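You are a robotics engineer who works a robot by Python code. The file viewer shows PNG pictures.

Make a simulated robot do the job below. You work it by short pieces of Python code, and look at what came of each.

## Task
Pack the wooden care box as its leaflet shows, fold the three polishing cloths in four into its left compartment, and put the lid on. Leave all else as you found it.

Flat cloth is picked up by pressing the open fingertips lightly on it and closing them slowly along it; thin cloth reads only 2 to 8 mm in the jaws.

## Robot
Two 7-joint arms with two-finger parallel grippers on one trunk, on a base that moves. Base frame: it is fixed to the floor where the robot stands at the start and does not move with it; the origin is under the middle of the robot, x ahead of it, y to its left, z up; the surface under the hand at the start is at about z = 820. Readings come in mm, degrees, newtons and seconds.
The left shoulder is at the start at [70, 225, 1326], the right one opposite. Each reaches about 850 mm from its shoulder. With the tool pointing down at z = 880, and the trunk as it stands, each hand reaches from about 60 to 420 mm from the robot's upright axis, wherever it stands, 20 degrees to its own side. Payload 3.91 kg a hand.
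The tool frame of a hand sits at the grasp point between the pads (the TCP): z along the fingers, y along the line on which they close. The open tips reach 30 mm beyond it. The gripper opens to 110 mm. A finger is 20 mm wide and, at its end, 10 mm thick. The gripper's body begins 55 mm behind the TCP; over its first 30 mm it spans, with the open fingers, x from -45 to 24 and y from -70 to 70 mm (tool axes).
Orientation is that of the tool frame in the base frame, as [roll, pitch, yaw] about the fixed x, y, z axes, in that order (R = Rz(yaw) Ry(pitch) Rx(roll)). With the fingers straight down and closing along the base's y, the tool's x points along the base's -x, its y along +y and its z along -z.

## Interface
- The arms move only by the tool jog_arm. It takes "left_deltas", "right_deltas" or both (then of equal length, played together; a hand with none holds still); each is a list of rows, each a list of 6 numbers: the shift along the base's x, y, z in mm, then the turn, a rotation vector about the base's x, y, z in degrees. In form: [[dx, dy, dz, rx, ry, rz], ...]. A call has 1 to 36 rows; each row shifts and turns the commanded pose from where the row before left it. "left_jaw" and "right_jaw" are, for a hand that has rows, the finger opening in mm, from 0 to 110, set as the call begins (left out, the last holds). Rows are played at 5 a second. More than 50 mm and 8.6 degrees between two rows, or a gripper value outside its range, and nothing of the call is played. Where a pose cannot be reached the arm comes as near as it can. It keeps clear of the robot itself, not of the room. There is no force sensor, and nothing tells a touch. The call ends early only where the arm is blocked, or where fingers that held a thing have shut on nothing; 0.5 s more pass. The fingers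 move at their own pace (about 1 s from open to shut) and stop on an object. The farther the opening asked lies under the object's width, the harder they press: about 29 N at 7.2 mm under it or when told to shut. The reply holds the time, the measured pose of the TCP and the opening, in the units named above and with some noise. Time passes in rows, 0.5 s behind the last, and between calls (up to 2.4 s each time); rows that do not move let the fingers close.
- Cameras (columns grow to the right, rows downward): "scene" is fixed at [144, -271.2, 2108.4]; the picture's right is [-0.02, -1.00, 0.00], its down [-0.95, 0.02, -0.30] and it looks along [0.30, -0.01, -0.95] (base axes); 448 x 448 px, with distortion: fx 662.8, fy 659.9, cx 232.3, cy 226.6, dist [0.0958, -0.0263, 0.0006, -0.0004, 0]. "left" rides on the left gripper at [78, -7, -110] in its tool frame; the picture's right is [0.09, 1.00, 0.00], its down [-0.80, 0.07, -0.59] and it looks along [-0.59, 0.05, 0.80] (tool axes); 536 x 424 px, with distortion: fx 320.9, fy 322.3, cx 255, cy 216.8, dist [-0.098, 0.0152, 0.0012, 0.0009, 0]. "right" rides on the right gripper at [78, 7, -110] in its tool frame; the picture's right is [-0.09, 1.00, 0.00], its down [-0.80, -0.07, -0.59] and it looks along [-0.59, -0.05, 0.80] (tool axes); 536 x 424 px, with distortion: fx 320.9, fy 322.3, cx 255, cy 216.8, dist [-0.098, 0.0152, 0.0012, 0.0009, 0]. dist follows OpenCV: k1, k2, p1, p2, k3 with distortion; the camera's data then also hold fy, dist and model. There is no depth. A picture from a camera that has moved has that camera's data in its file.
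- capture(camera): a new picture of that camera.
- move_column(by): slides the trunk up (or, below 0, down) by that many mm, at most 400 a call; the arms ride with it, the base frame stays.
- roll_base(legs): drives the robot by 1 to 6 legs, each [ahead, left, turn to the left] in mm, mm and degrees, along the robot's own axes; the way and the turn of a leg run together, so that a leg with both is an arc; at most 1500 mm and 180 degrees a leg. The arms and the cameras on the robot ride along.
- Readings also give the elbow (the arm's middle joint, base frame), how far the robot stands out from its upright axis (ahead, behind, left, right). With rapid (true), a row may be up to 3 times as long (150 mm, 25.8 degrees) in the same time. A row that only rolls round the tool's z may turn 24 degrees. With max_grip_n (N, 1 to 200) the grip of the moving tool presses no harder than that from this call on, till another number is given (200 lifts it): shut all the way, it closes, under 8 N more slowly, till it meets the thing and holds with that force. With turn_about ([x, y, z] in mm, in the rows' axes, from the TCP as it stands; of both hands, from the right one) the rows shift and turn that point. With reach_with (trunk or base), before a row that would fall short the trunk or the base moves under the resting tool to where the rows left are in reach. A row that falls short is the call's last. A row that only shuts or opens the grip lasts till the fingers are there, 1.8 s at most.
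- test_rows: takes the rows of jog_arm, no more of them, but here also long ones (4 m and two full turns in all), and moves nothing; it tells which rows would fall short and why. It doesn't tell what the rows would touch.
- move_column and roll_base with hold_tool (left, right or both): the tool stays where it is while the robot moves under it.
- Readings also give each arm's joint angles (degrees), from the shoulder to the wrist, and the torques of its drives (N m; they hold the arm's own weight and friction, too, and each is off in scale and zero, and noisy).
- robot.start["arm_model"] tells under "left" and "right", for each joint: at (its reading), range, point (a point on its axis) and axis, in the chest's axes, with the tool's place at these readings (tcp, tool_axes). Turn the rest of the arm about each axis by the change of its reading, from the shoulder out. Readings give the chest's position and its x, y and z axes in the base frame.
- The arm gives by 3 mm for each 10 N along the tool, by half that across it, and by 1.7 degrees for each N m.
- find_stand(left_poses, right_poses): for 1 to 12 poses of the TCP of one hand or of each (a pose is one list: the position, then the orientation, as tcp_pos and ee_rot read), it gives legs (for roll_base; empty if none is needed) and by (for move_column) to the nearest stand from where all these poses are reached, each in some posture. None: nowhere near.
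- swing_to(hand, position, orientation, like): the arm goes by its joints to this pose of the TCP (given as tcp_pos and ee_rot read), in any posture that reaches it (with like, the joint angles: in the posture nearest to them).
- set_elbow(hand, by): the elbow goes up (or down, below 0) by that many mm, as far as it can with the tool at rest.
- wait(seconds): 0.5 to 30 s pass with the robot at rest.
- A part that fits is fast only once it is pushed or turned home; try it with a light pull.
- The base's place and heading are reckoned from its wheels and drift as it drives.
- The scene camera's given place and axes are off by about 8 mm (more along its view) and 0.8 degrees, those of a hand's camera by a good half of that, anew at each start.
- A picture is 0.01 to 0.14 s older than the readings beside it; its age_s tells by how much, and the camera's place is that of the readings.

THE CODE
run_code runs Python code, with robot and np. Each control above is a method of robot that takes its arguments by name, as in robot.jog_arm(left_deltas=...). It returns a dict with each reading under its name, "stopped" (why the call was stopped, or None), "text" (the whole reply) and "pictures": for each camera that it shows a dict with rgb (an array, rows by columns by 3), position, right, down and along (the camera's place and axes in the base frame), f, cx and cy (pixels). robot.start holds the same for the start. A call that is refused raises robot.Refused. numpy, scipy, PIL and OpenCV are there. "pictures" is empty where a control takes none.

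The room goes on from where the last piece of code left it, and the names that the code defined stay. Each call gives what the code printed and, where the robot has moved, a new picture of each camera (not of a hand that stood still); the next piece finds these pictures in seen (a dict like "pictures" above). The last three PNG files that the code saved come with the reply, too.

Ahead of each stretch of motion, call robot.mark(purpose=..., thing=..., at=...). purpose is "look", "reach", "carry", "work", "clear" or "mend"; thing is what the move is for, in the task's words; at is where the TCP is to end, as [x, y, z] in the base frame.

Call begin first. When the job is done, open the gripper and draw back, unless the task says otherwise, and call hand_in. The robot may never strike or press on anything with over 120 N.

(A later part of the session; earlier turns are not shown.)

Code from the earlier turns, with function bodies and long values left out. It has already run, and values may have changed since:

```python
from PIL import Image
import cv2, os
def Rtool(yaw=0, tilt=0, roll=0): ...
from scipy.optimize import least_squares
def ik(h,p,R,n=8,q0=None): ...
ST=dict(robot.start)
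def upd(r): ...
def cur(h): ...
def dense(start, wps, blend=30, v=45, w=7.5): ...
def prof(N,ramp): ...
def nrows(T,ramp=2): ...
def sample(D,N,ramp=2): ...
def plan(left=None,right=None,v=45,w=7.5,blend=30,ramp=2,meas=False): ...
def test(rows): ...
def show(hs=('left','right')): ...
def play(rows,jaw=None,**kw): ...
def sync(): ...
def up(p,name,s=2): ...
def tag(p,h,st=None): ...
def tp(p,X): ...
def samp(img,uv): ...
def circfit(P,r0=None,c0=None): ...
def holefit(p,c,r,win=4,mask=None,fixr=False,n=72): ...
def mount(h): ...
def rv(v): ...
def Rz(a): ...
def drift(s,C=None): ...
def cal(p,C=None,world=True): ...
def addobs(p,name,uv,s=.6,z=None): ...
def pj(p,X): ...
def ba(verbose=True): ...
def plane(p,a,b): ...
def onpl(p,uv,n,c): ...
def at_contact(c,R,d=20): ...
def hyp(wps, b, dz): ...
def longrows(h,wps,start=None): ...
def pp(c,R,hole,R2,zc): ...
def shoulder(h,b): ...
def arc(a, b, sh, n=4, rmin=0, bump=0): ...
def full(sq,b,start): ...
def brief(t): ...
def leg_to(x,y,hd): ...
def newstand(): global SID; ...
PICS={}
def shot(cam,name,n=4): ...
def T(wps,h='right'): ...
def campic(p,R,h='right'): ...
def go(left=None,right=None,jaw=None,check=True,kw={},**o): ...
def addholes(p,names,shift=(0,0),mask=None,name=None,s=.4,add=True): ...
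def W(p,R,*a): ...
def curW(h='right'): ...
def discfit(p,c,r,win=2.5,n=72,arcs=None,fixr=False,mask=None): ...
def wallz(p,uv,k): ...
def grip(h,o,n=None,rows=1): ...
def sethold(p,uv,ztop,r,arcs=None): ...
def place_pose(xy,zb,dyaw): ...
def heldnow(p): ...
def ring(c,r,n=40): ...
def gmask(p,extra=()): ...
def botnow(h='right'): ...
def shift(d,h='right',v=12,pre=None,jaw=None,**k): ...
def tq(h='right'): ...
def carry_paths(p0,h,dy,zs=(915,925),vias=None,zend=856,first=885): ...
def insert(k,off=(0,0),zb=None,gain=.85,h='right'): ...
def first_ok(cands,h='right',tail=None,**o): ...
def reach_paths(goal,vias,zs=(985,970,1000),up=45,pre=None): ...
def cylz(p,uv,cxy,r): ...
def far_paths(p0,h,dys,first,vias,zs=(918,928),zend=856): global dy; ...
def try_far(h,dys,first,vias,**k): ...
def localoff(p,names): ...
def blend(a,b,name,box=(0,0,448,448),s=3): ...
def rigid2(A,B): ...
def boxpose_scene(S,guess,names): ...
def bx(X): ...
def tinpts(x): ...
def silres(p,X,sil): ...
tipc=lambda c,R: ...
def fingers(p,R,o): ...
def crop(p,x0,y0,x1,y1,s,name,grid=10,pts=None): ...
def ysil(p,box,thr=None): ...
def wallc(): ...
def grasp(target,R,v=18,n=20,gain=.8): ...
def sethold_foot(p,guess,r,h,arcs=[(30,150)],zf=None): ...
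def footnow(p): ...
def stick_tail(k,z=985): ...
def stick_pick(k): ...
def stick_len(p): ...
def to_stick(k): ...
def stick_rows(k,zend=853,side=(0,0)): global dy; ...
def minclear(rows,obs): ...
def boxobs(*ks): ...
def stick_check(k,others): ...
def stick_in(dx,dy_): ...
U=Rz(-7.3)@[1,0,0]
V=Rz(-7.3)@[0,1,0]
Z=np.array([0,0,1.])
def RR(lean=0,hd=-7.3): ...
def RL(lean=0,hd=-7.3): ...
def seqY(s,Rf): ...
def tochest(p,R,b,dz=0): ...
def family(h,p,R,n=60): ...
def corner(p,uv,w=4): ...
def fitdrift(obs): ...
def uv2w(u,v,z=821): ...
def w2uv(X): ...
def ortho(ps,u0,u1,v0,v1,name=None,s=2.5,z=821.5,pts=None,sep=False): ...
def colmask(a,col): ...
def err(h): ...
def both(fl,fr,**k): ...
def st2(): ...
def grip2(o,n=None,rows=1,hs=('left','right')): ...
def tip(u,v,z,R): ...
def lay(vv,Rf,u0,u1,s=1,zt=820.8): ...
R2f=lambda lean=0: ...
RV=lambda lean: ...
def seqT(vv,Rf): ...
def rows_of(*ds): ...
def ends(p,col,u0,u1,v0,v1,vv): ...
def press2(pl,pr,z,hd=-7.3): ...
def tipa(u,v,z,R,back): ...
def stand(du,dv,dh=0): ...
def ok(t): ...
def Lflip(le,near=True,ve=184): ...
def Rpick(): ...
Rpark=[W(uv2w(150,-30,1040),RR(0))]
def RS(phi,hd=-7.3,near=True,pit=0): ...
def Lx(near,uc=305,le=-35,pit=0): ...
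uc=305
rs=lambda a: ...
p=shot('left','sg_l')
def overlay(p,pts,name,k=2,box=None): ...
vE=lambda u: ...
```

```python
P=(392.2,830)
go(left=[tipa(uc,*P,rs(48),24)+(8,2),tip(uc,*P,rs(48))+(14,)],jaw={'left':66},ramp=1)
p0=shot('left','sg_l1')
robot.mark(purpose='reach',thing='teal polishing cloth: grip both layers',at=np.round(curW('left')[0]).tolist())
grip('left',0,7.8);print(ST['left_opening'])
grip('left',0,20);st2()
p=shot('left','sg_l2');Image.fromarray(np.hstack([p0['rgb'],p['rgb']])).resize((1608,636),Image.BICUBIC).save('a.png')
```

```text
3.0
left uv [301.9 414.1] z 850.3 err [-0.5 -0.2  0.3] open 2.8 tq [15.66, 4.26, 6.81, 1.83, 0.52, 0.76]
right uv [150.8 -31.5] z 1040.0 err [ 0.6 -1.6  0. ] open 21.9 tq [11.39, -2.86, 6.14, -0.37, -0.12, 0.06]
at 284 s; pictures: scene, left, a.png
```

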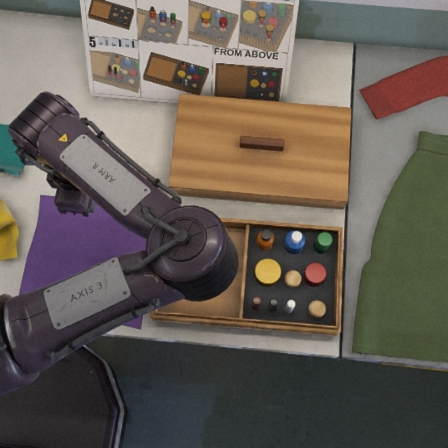

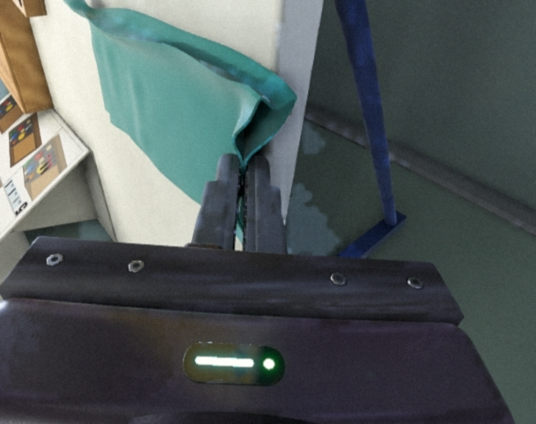

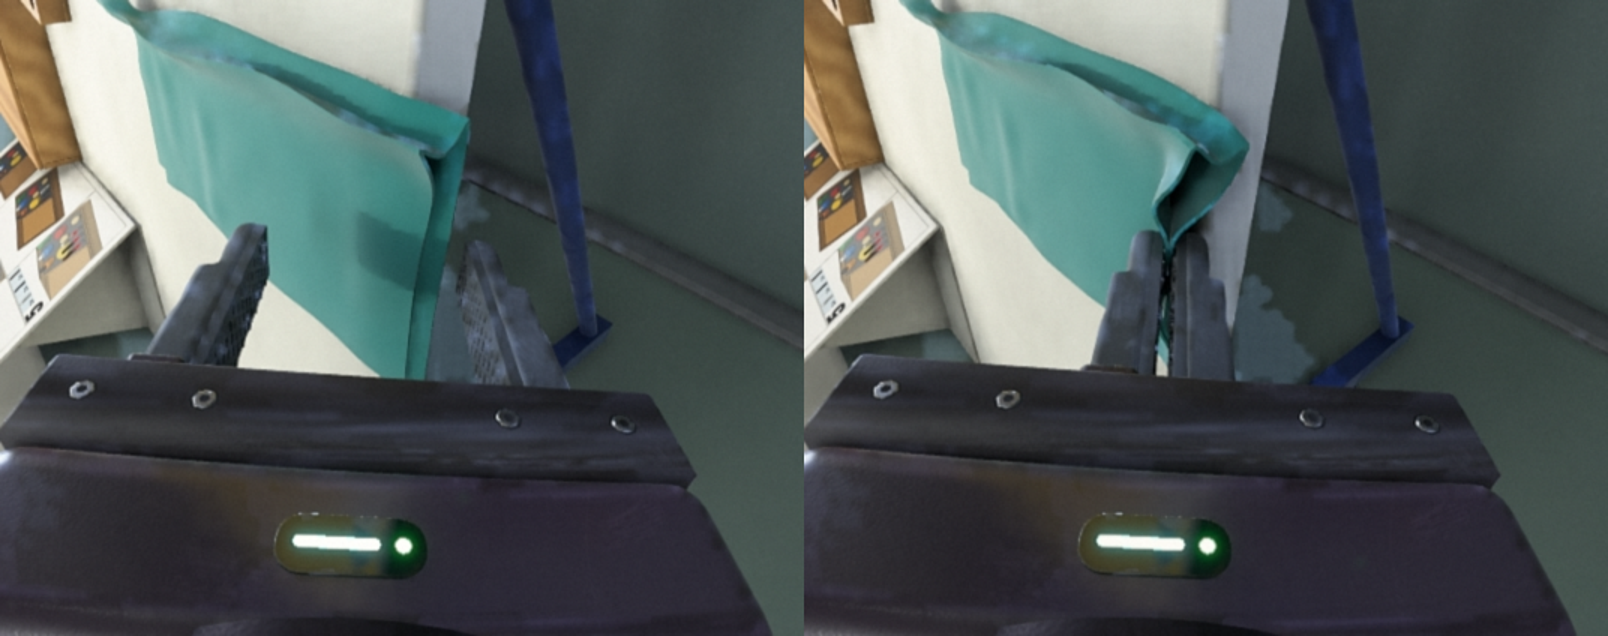

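```python
pp,Rr=curW('left')
pts=[([pp+Rr@[x,0,z] for x in (10,) for z in (30,25,20,15,10,5,0)],(255,0,0)),([pp+Rr@[x,0,z] for x in (-10,) for z in (30,20,10,0)],(255,255,0))]
overlay(p,pts,'a.png',6,(180,60,320,250))
```

```text
at 284 s; pictures: a.png
```

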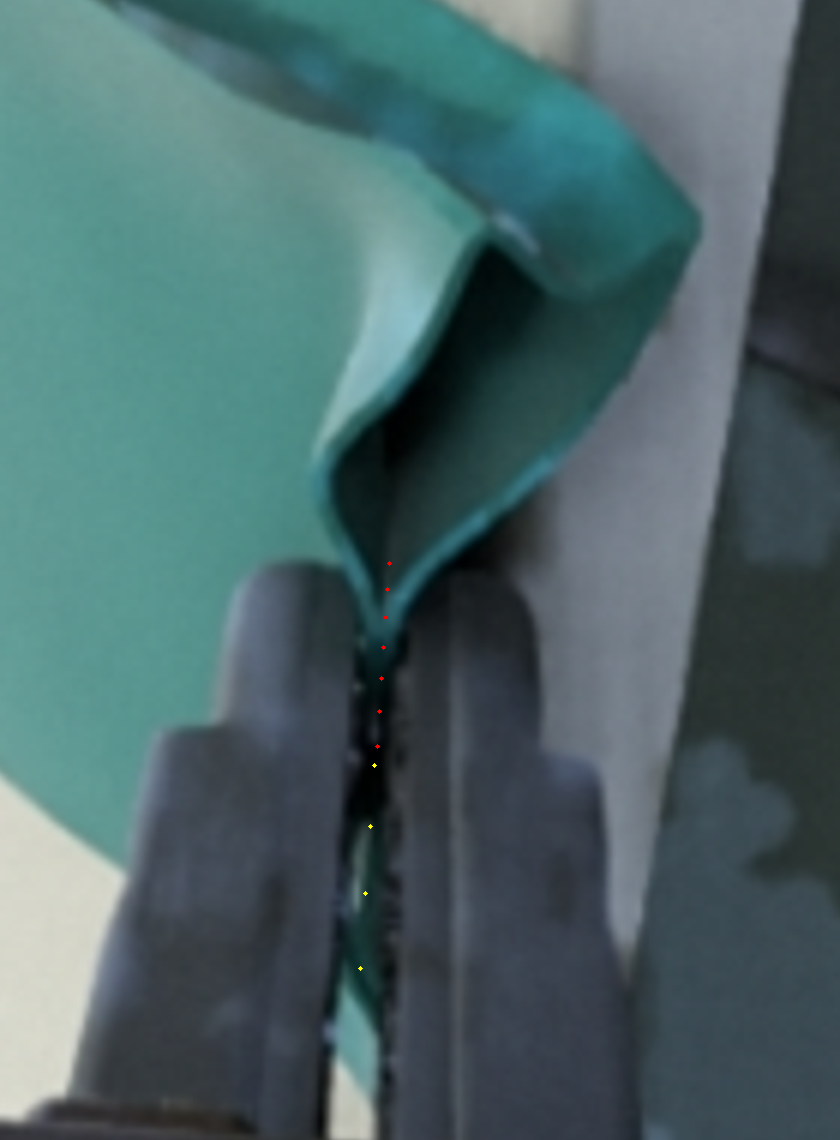

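```python
robot.mark(purpose='work',thing='teal polishing cloth: second fold',at=np.round(uv2w(uc,335,865)).tolist())
go(left=[tip(uc,420,862,rs(46)),tip(uc,488,912,rs(36))],v=16,blend=25)
st2()
p=shot('left','fl_1');ortho([p],200,420,200,520,'o.png',s=3)
Image.fromarray(p['rgb']).resize((1072,848),Image.BICUBIC).save('a.png')
```

```text
left uv [302.  506.5] z 936.4 err [-0.2  1.   0.2] open 2.8 tq [15.4, 3.42, 7.7, 0.84, 0.44, 0.7]
right uv [150.8 -31.2] z 1040.0 err [ 0.6 -1.3  0. ] open 21.9 tq [11.5, -2.68, 6.2, -0.17, -0.14, 0.03]
at 286 s; pictures: scene, left, o.png, a.png
```

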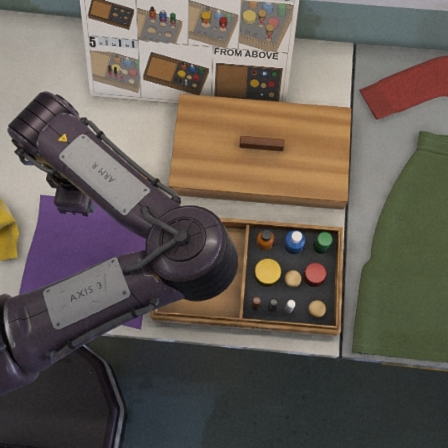

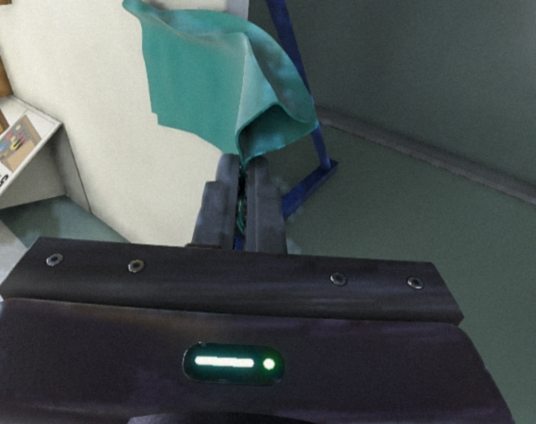

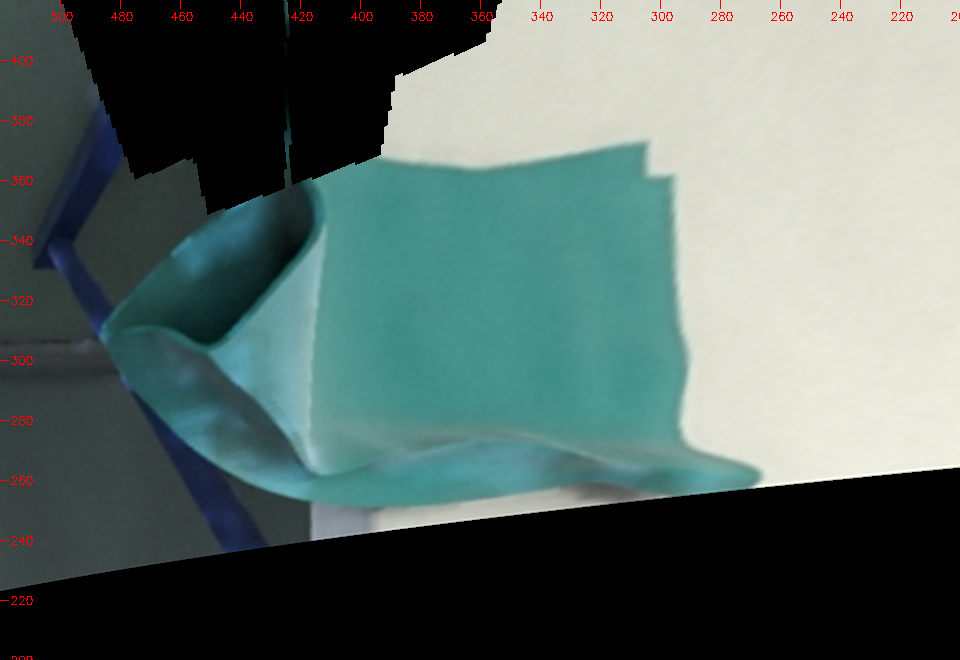

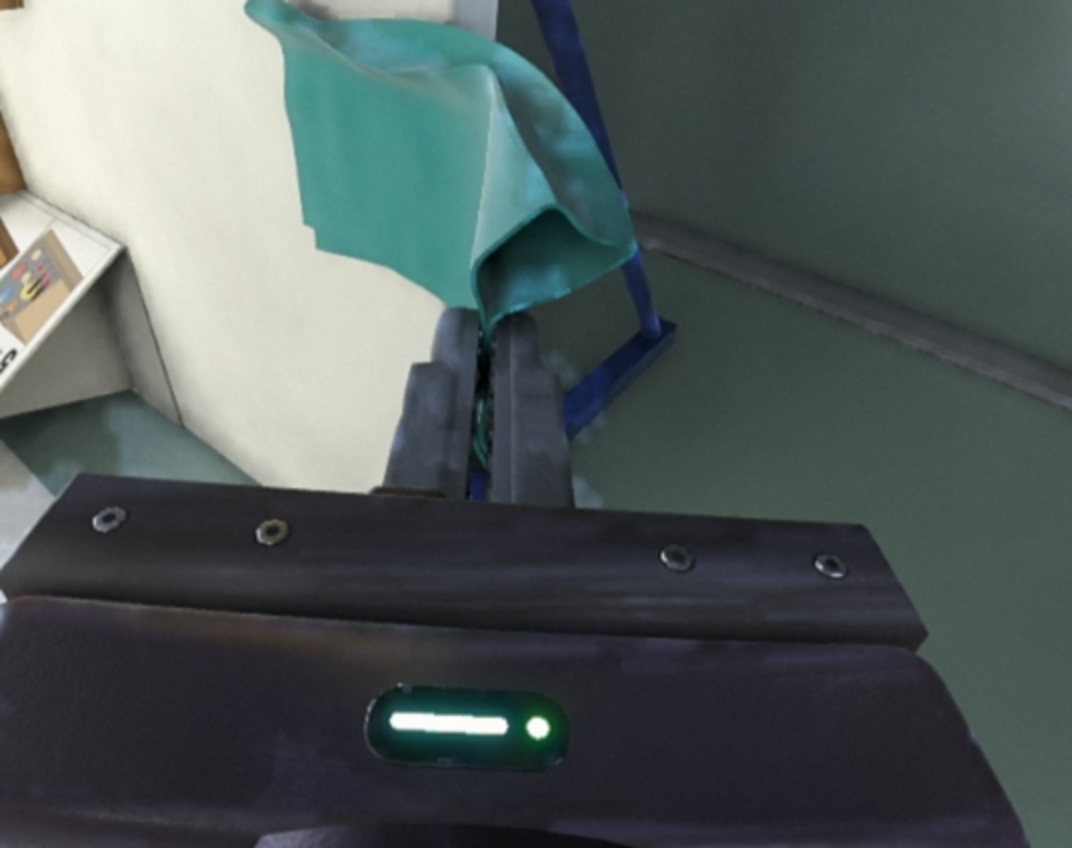

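```python
go(left=[tip(uc+2,455,928,rs(16)),tip(uc+3,420,922,rs(-2)),tip(uc+3,378,892,rs(-16))],v=16,w=5,blend=20)
st2()
p=shot('left','fl_2');ortho([p],200,420,200,520,'o.png',s=3)
Image.fromarray(p['rgb']).resize((1072,848),Image.BICUBIC).save('a.png')
```

```text
left uv [305.3 369.1] z 921.5 err [-0.2 -0.6  0.8] open 2.8 tq [18.7, 0.52, 6.3, 0.0, -0.35, -0.12]
right uv [150.8 -32.5] z 1039.7 err [ 0.5 -2.6 -0.3] open 21.9 tq [11.33, -2.63, 6.18, -0.23, -0.15, 0.05]
at 290 s; pictures: scene, left, o.png, a.png
```

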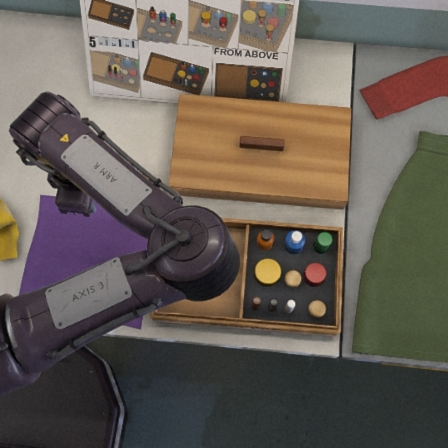

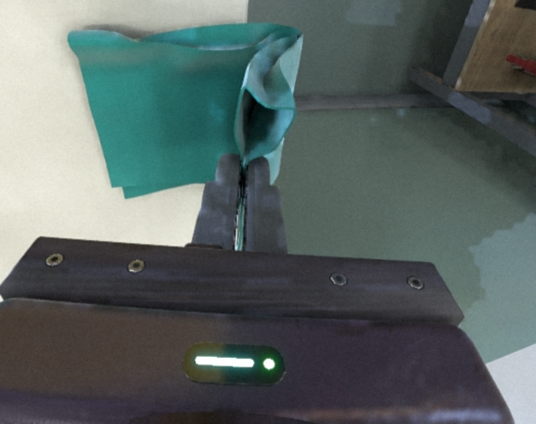

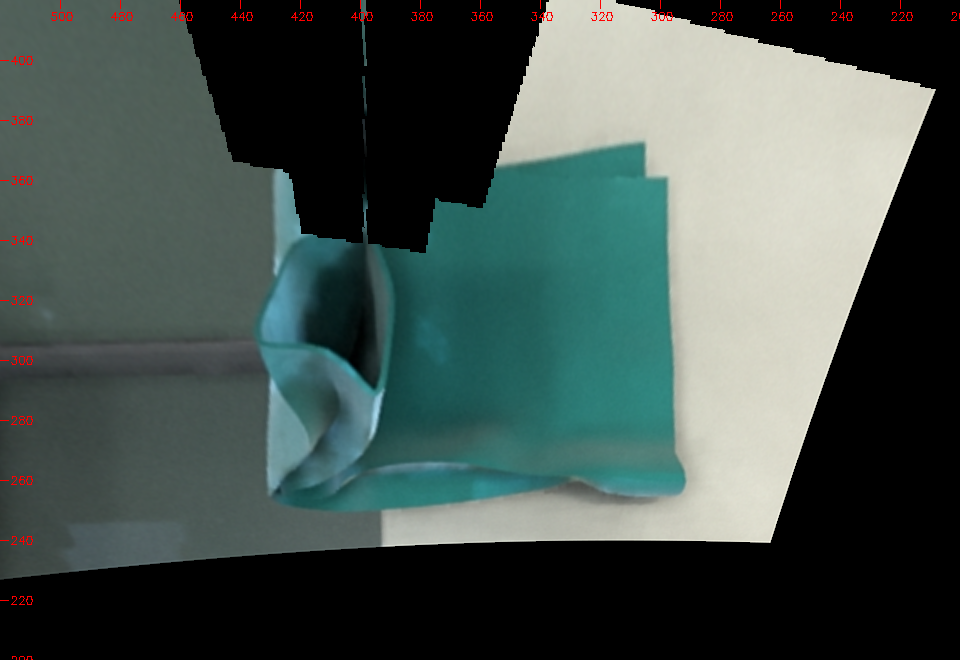

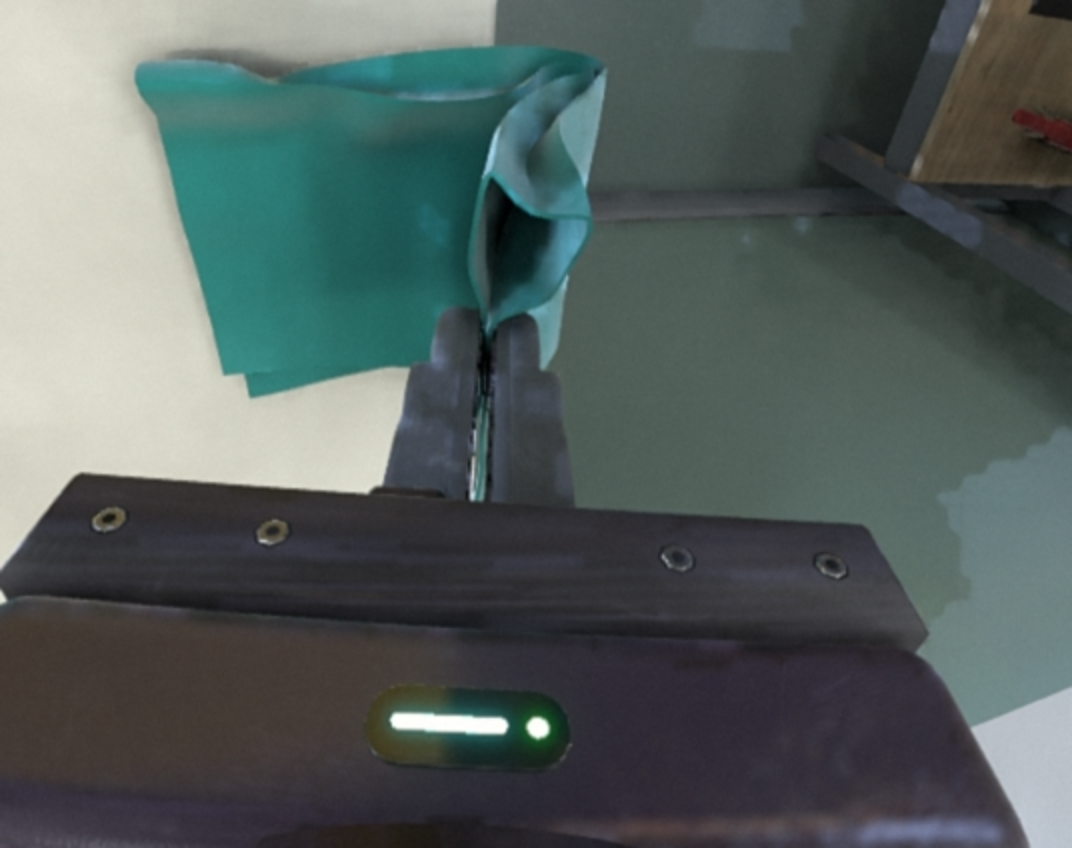

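```python
go(left=[tip(uc+3,342,866,rs(-23)),tip(uc+3,315,842,rs(-27))],v=14,w=5,blend=15)
st2()
p=shot('left','fl_3');ortho([p],200,420,200,520,'o.png',s=3)
Image.fromarray(p['rgb']).resize((1072,848),Image.BICUBIC).save('a.png')
```

```text
left uv [305.5 301.8] z 869.5 err [0.1 0.3 0.9] open 2.8 tq [17.71, -1.5, 3.62, -1.31, -0.71, -0.21]
right uv [150.8 -32.6] z 1039.7 err [ 0.5 -2.7 -0.3] open 21.9 tq [11.52, -2.36, 6.1, -0.27, -0.11, 0.06]
at 293 s; pictures: scene, left, o.png, a.png
```

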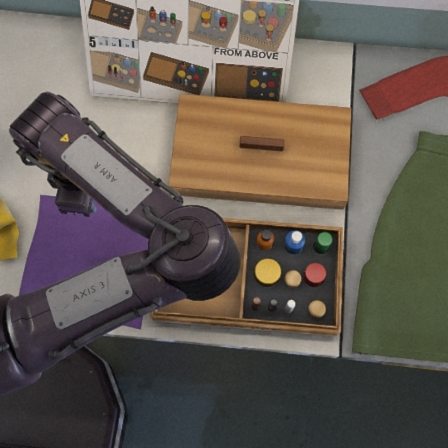

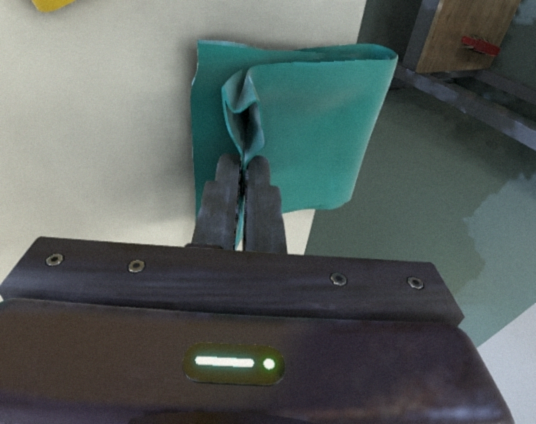

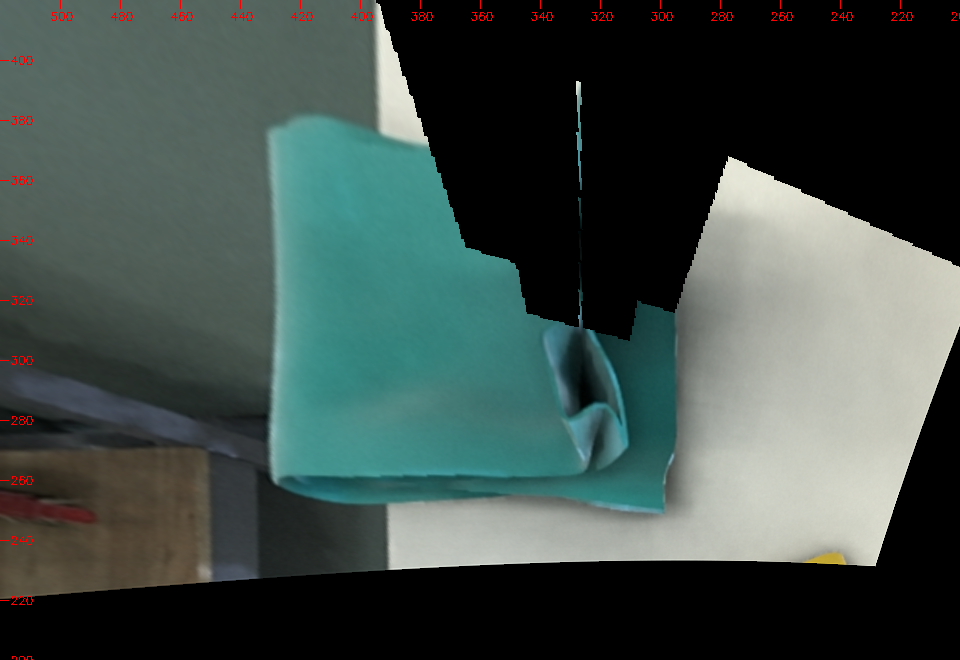

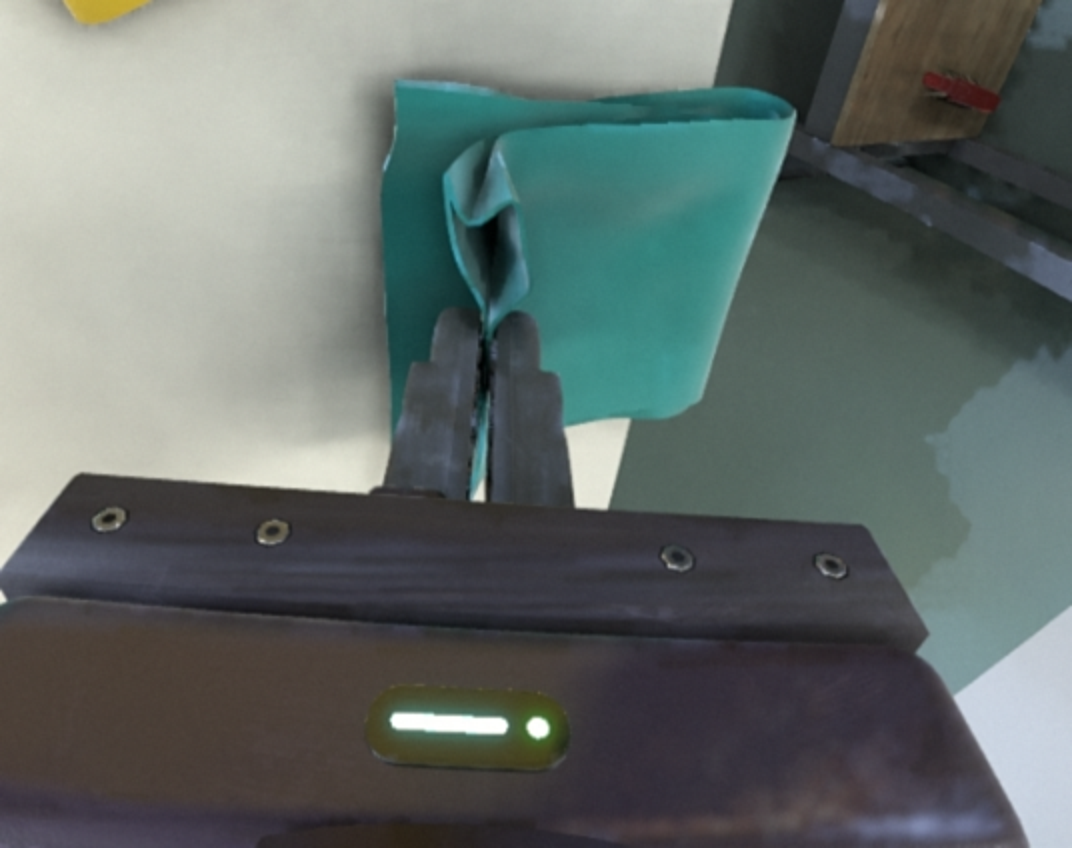

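```python
robot.mark(purpose='clear',thing='teal polishing cloth',at=np.round(uv2w(uc,300,905)).tolist())
grip('left',22)
go(left=[tip(uc+3,296,850,rs(-21))+(12,6),tip(uc+3,292,880,rs(-12))+(20,10)],w=5,ramp=1)
p1=shot('left','fl_4')
robot.mark(purpose='reach',thing='teal polishing cloth, folded: overhanging fold',at=np.round(uv2w(uc,465,880)).tolist())
go(left=[tip(uc,380,905,rs(20)),tipa(uc,392,830,rs(50),70)],jaw={'left':80},v=35,w=7)
st2()
p=shot('left','fl_5');ortho([p1,p],200,420,240,480,'o.png',s=2.5,sep=True)
Image.fromarray(np.hstack([p1['rgb'],p['rgb']])).resize((1608,636),Image.BICUBIC).save('a.png')
```

```text
left uv [296.3 468.2] z 894.6 err [ 0.  -0.1  0.6] open 80.3 tq [14.38, 3.82, 7.03, 0.97, 0.61, 0.68]
right uv [150.8 -31.3] z 1040.0 err [ 0.6 -1.4  0. ] open 21.9 tq [11.5, -2.81, 6.19, -0.25, -0.12, 0.03]
at 298 s; pictures: scene, left, o.png, a.png
```

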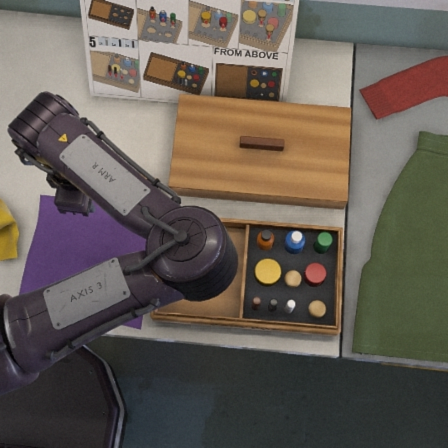

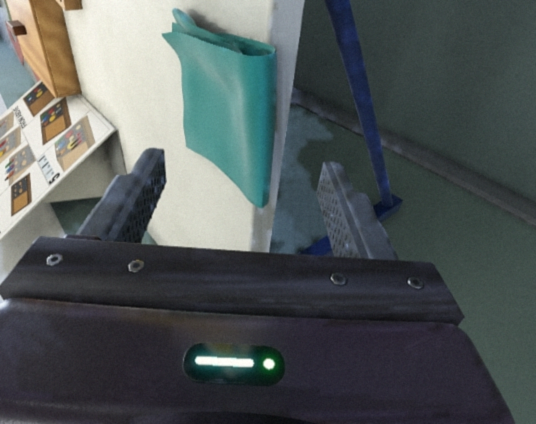

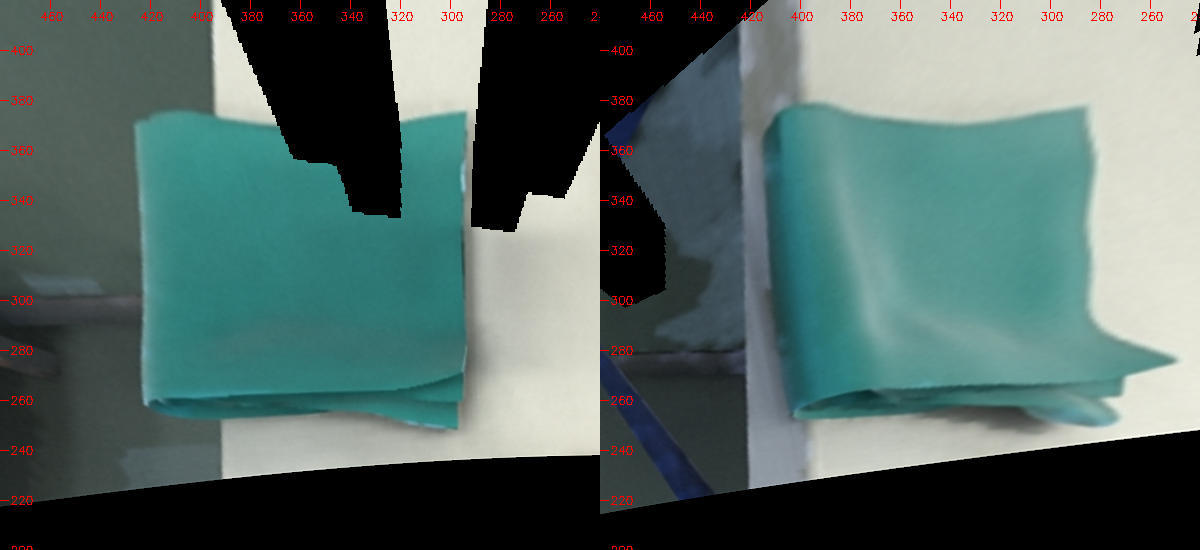

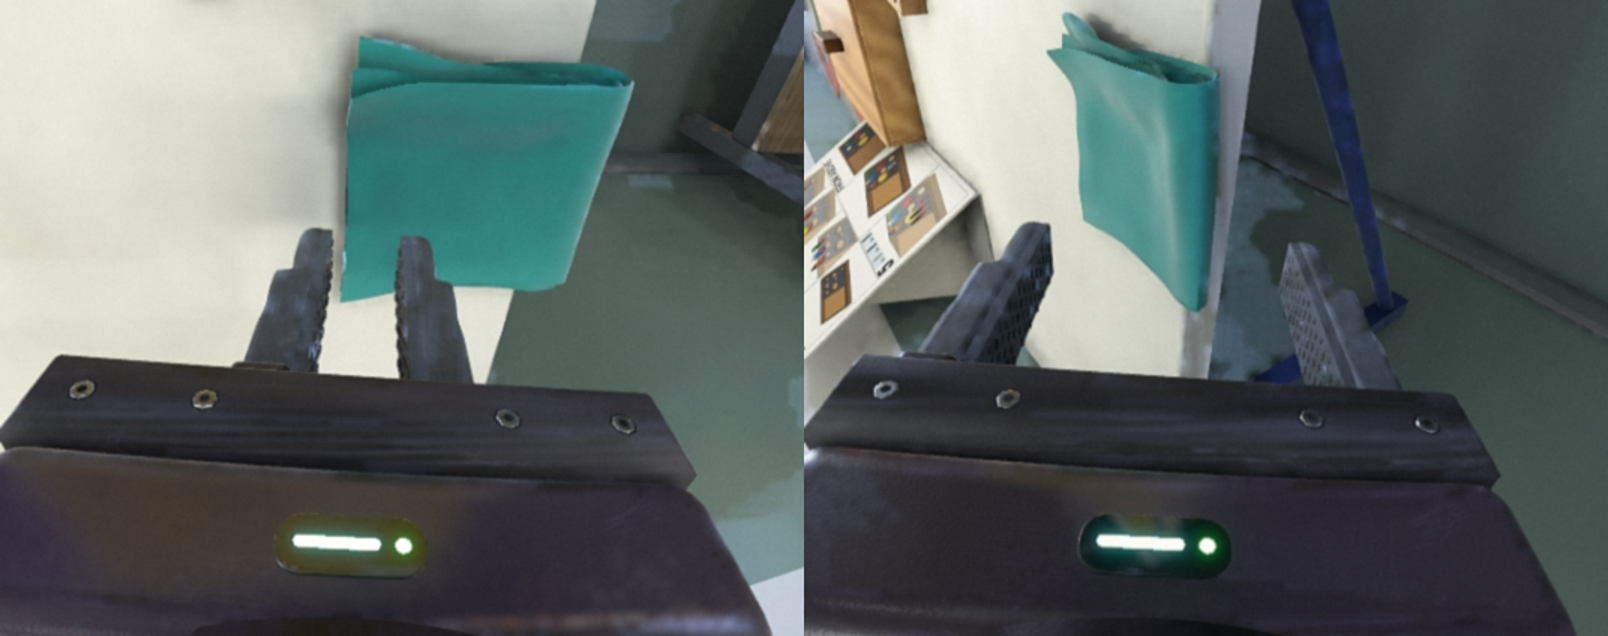

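```python
f4,f5,f3,f2=PICS['fl_4'],PICS['fl_5'],PICS['fl_3'],PICS['fl_2']
def tri2(obs):
    r=least_squares(lambda X:np.concatenate([pj(cal(p),X[None])[0]-np.array(q) for p,q in obs]),uv2w(300,400,820.))
    return np.round(np.r_[w2uv(r.x),r.x[2]],1),np.round(r.fun,1)
print('near fold corner',tri2([(f4,(421,55)),(f5,(274,48))]))
print('far fold corner',tri2([(f4,(377,188)),(f5,(264,206))]))
print('board corner',tri2([(f2,(458,90)),(f3,(417,72)),(f4,(492,96))]))
print('foot',tri2([(f2,(410,72)),(f4,(455,80))]))
Image.fromarray(np.hstack([f2['rgb'],f3['rgb'],f4['rgb']])).save('a.png')
for ph in (65,72,78):
    L=[tipa(312,398,822,rs(ph),45),tip(312,380,850,rs(ph)),tip(312,385,900,rs(40)),tip(300,380,960,rs(0))]
    print(ph,robot.test_rows(left_deltas=longrows('left',L))['text'][:200])
```

```text
near fold corner (array([253. , 411.9, 831.5]), array([ 0. , -5.8, -1.3,  5. ]))
far fold corner (array([362.9, 419.5, 830.2]), array([-0.2, -1. , -0.5,  0.8]))
board corner (array([ 530.3, 1365.6,  142. ]), array([-3.6, -0.9, -4.8, -0.9,  7.6,  2.4]))
foot (array([ 502.8, 1210.4,   62.8]), array([-0.,  0.,  0., -0.]))
65 every row is in reach
72 every row is in reach
78 left hand would fall short: row 1 (row 1: the arm is stretched; short by 6.0 mm and 2.0 degrees; another posture of the arm reaches the last pose; with reach_with the robot looks for a place from whic
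at 298 s; pictures: scene, a.png
```

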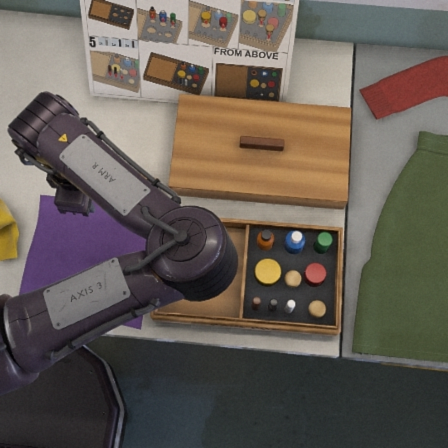

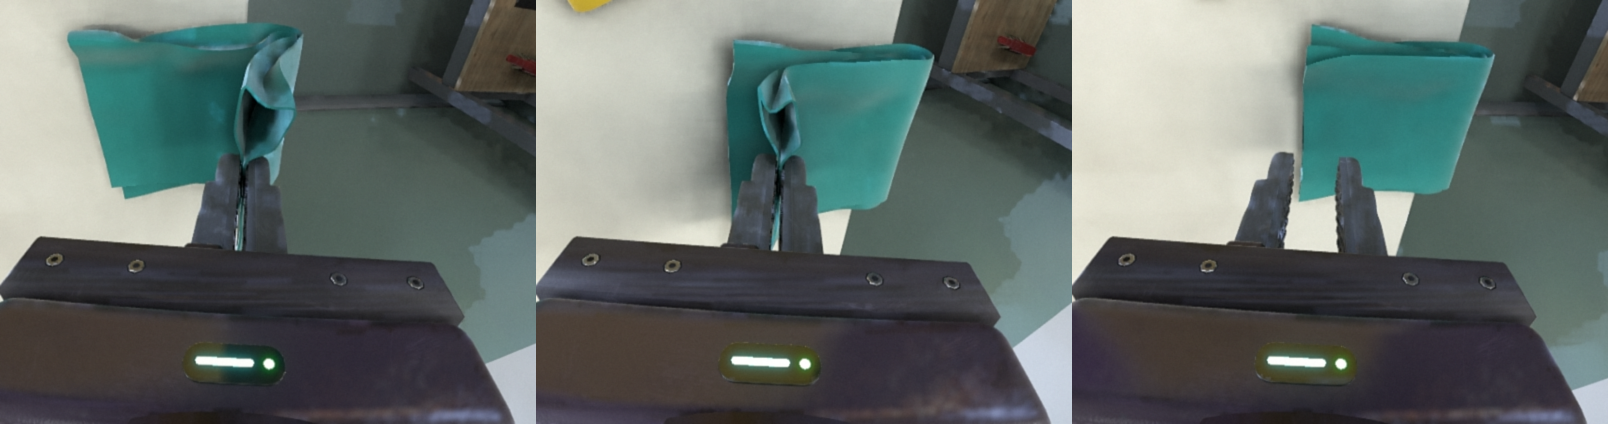

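```python
def low(u,v,z,ph,o,Rf=None):
    R=(Rf or rs)(ph);n=np.cos(np.radians(ph))*V-np.sin(np.radians(ph))*Z
    return W(uv2w(u,v,z)-n*o/2-R[:,2]*30,R)
ug=307;o=42
L=[low(ug,445,822,68,o)+(25,12),low(ug,422,812,74,o)+(18,6),low(ug,401,815,74,o)+(12,3),low(ug,400.5,833,74,o)+(10,2),low(ug,380,833,74,o)+(10,)]
robot.mark(purpose='reach',thing='teal polishing cloth, folded: overhanging fold',at=np.round(uv2w(ug,403,862)).tolist())
go(left=L,jaw={'left':o},ramp=2,w=6)
st2()
p=shot('left','pk_1');Image.fromarray(p['rgb']).resize((1072,848),Image.BICUBIC).save('a.png')
```

```text
left uv [304.4 403.1] z 861.7 err [0.  0.1 0.3] open 42.3 tq [15.78, 4.66, 4.87, 1.27, 0.46, 1.05]
right uv [150.7 -31.5] z 1040.0 err [ 0.5 -1.6  0. ] open 21.9 tq [11.6, -2.4, 6.17, -0.31, -0.12, 0.05]
at 302 s; pictures: scene, left, a.png
```

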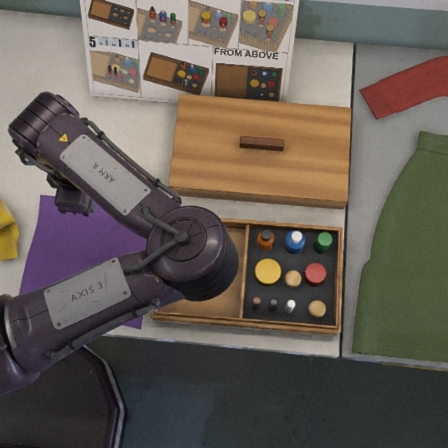

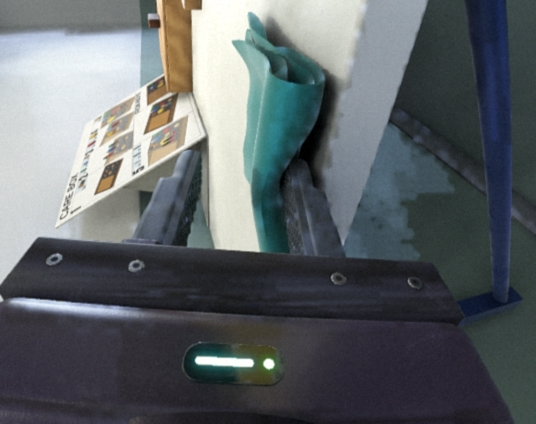

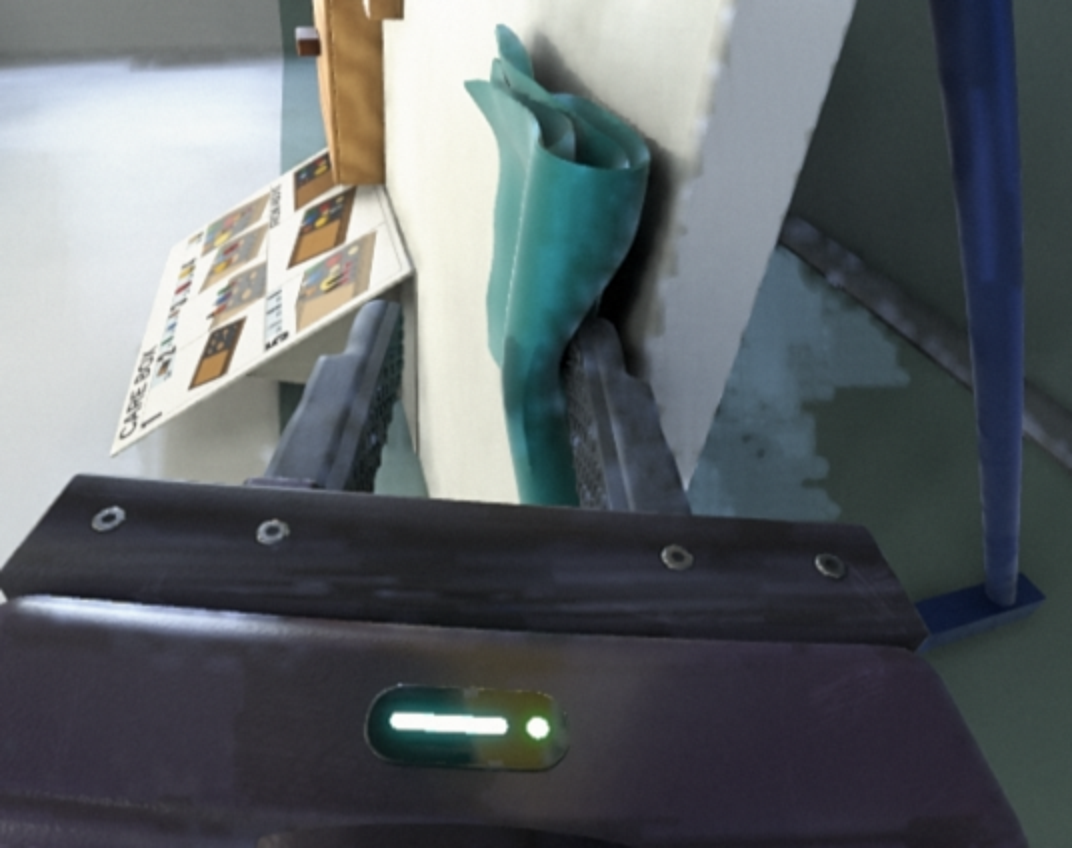

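```python
pp,Rr=curW('left')
sg=np.sign(Rr[:,1]@(-Z))
pts=[([pp+Rr@[10,21*sg,z] for z in (30,20,10,0,-10)],(255,0,0)),([pp+Rr@[-10,21*sg,z] for z in (30,20,10,0,-10)],(255,255,0)),
([uv2w(253,v,832) for v in (412,402,392,382)],(255,0,255)),([uv2w(249,v,824) for v in (298,288,278,268)],(0,0,255))]
overlay(p,pts,'a.png',4,(180,0,400,260))
```

```text
at 302 s; pictures: a.png
```

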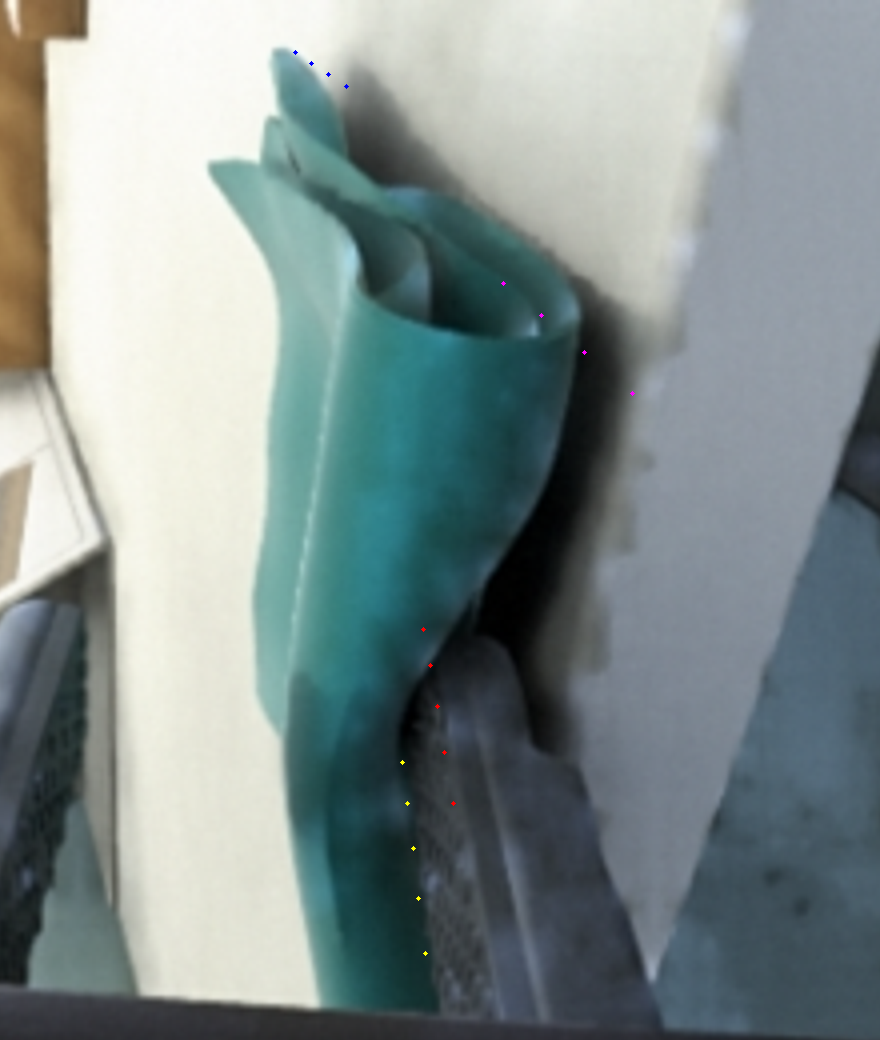

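```python
robot.mark(purpose='mend',thing='teal polishing cloth, folded: draw it over the edge for a deep grip',at=np.round(uv2w(ug,449,836)).tolist())
grip('left',0,7.8);print(ST['left_opening'])
p1=shot('left','pk_2')
go(left=[tip(ug,402,840,rs(73))+(12,8),tip(ug,420,828,rs(72))+(12,)],ramp=1)
st2()
p=shot('left','pk_3');Image.fromarray(np.hstack([p1['rgb'],p['rgb']])).resize((1608,636),Image.BICUBIC).save('a.png')
```

```text
3.2
left uv [304.9 449.2] z 837.2 err [ 0.6  0.7 -0. ] open 3.5 tq [15.85, 4.25, 3.15, -0.63, 0.46, 0.9]
right uv [150.8 -31.5] z 1040.0 err [ 0.6 -1.6  0. ] open 21.9 tq [11.33, -2.92, 6.18, -0.5, -0.14, 0.05]
at 306 s; pictures: scene, left, a.png
```

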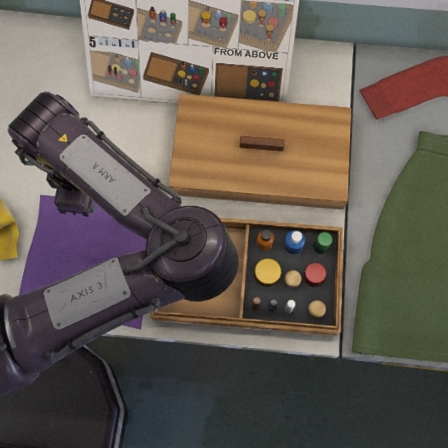

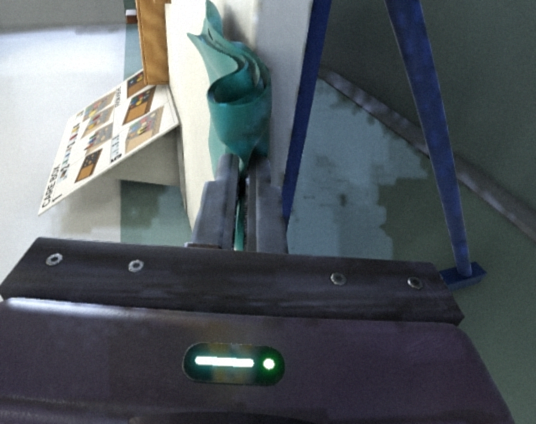

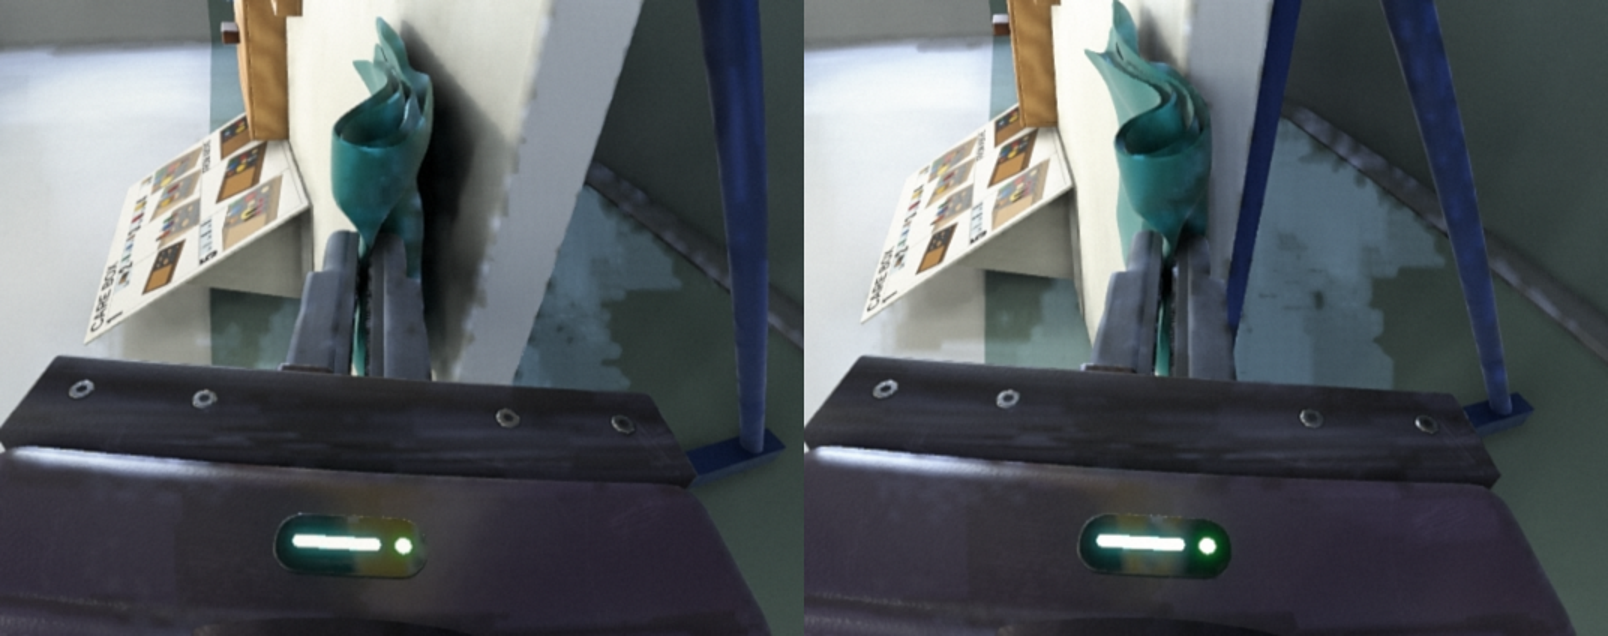

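```python
grip('left',56)
p1=shot('left','pk_4')
Image.fromarray(p1['rgb']).resize((1072,848),Image.BICUBIC).save('a.png')
pp,Rr=curW('left')
pts=[([uv2w(307,v,821) for v in (400,410,420,430,440)],(255,0,0)),([uv2w(253,v,832) for v in (440,430,420,410)],(255,0,255))]
overlay(p1,pts,'b.png',4,(150,0,370,260))
```

```text
at 307 s; pictures: scene, left, a.png, b.png
```

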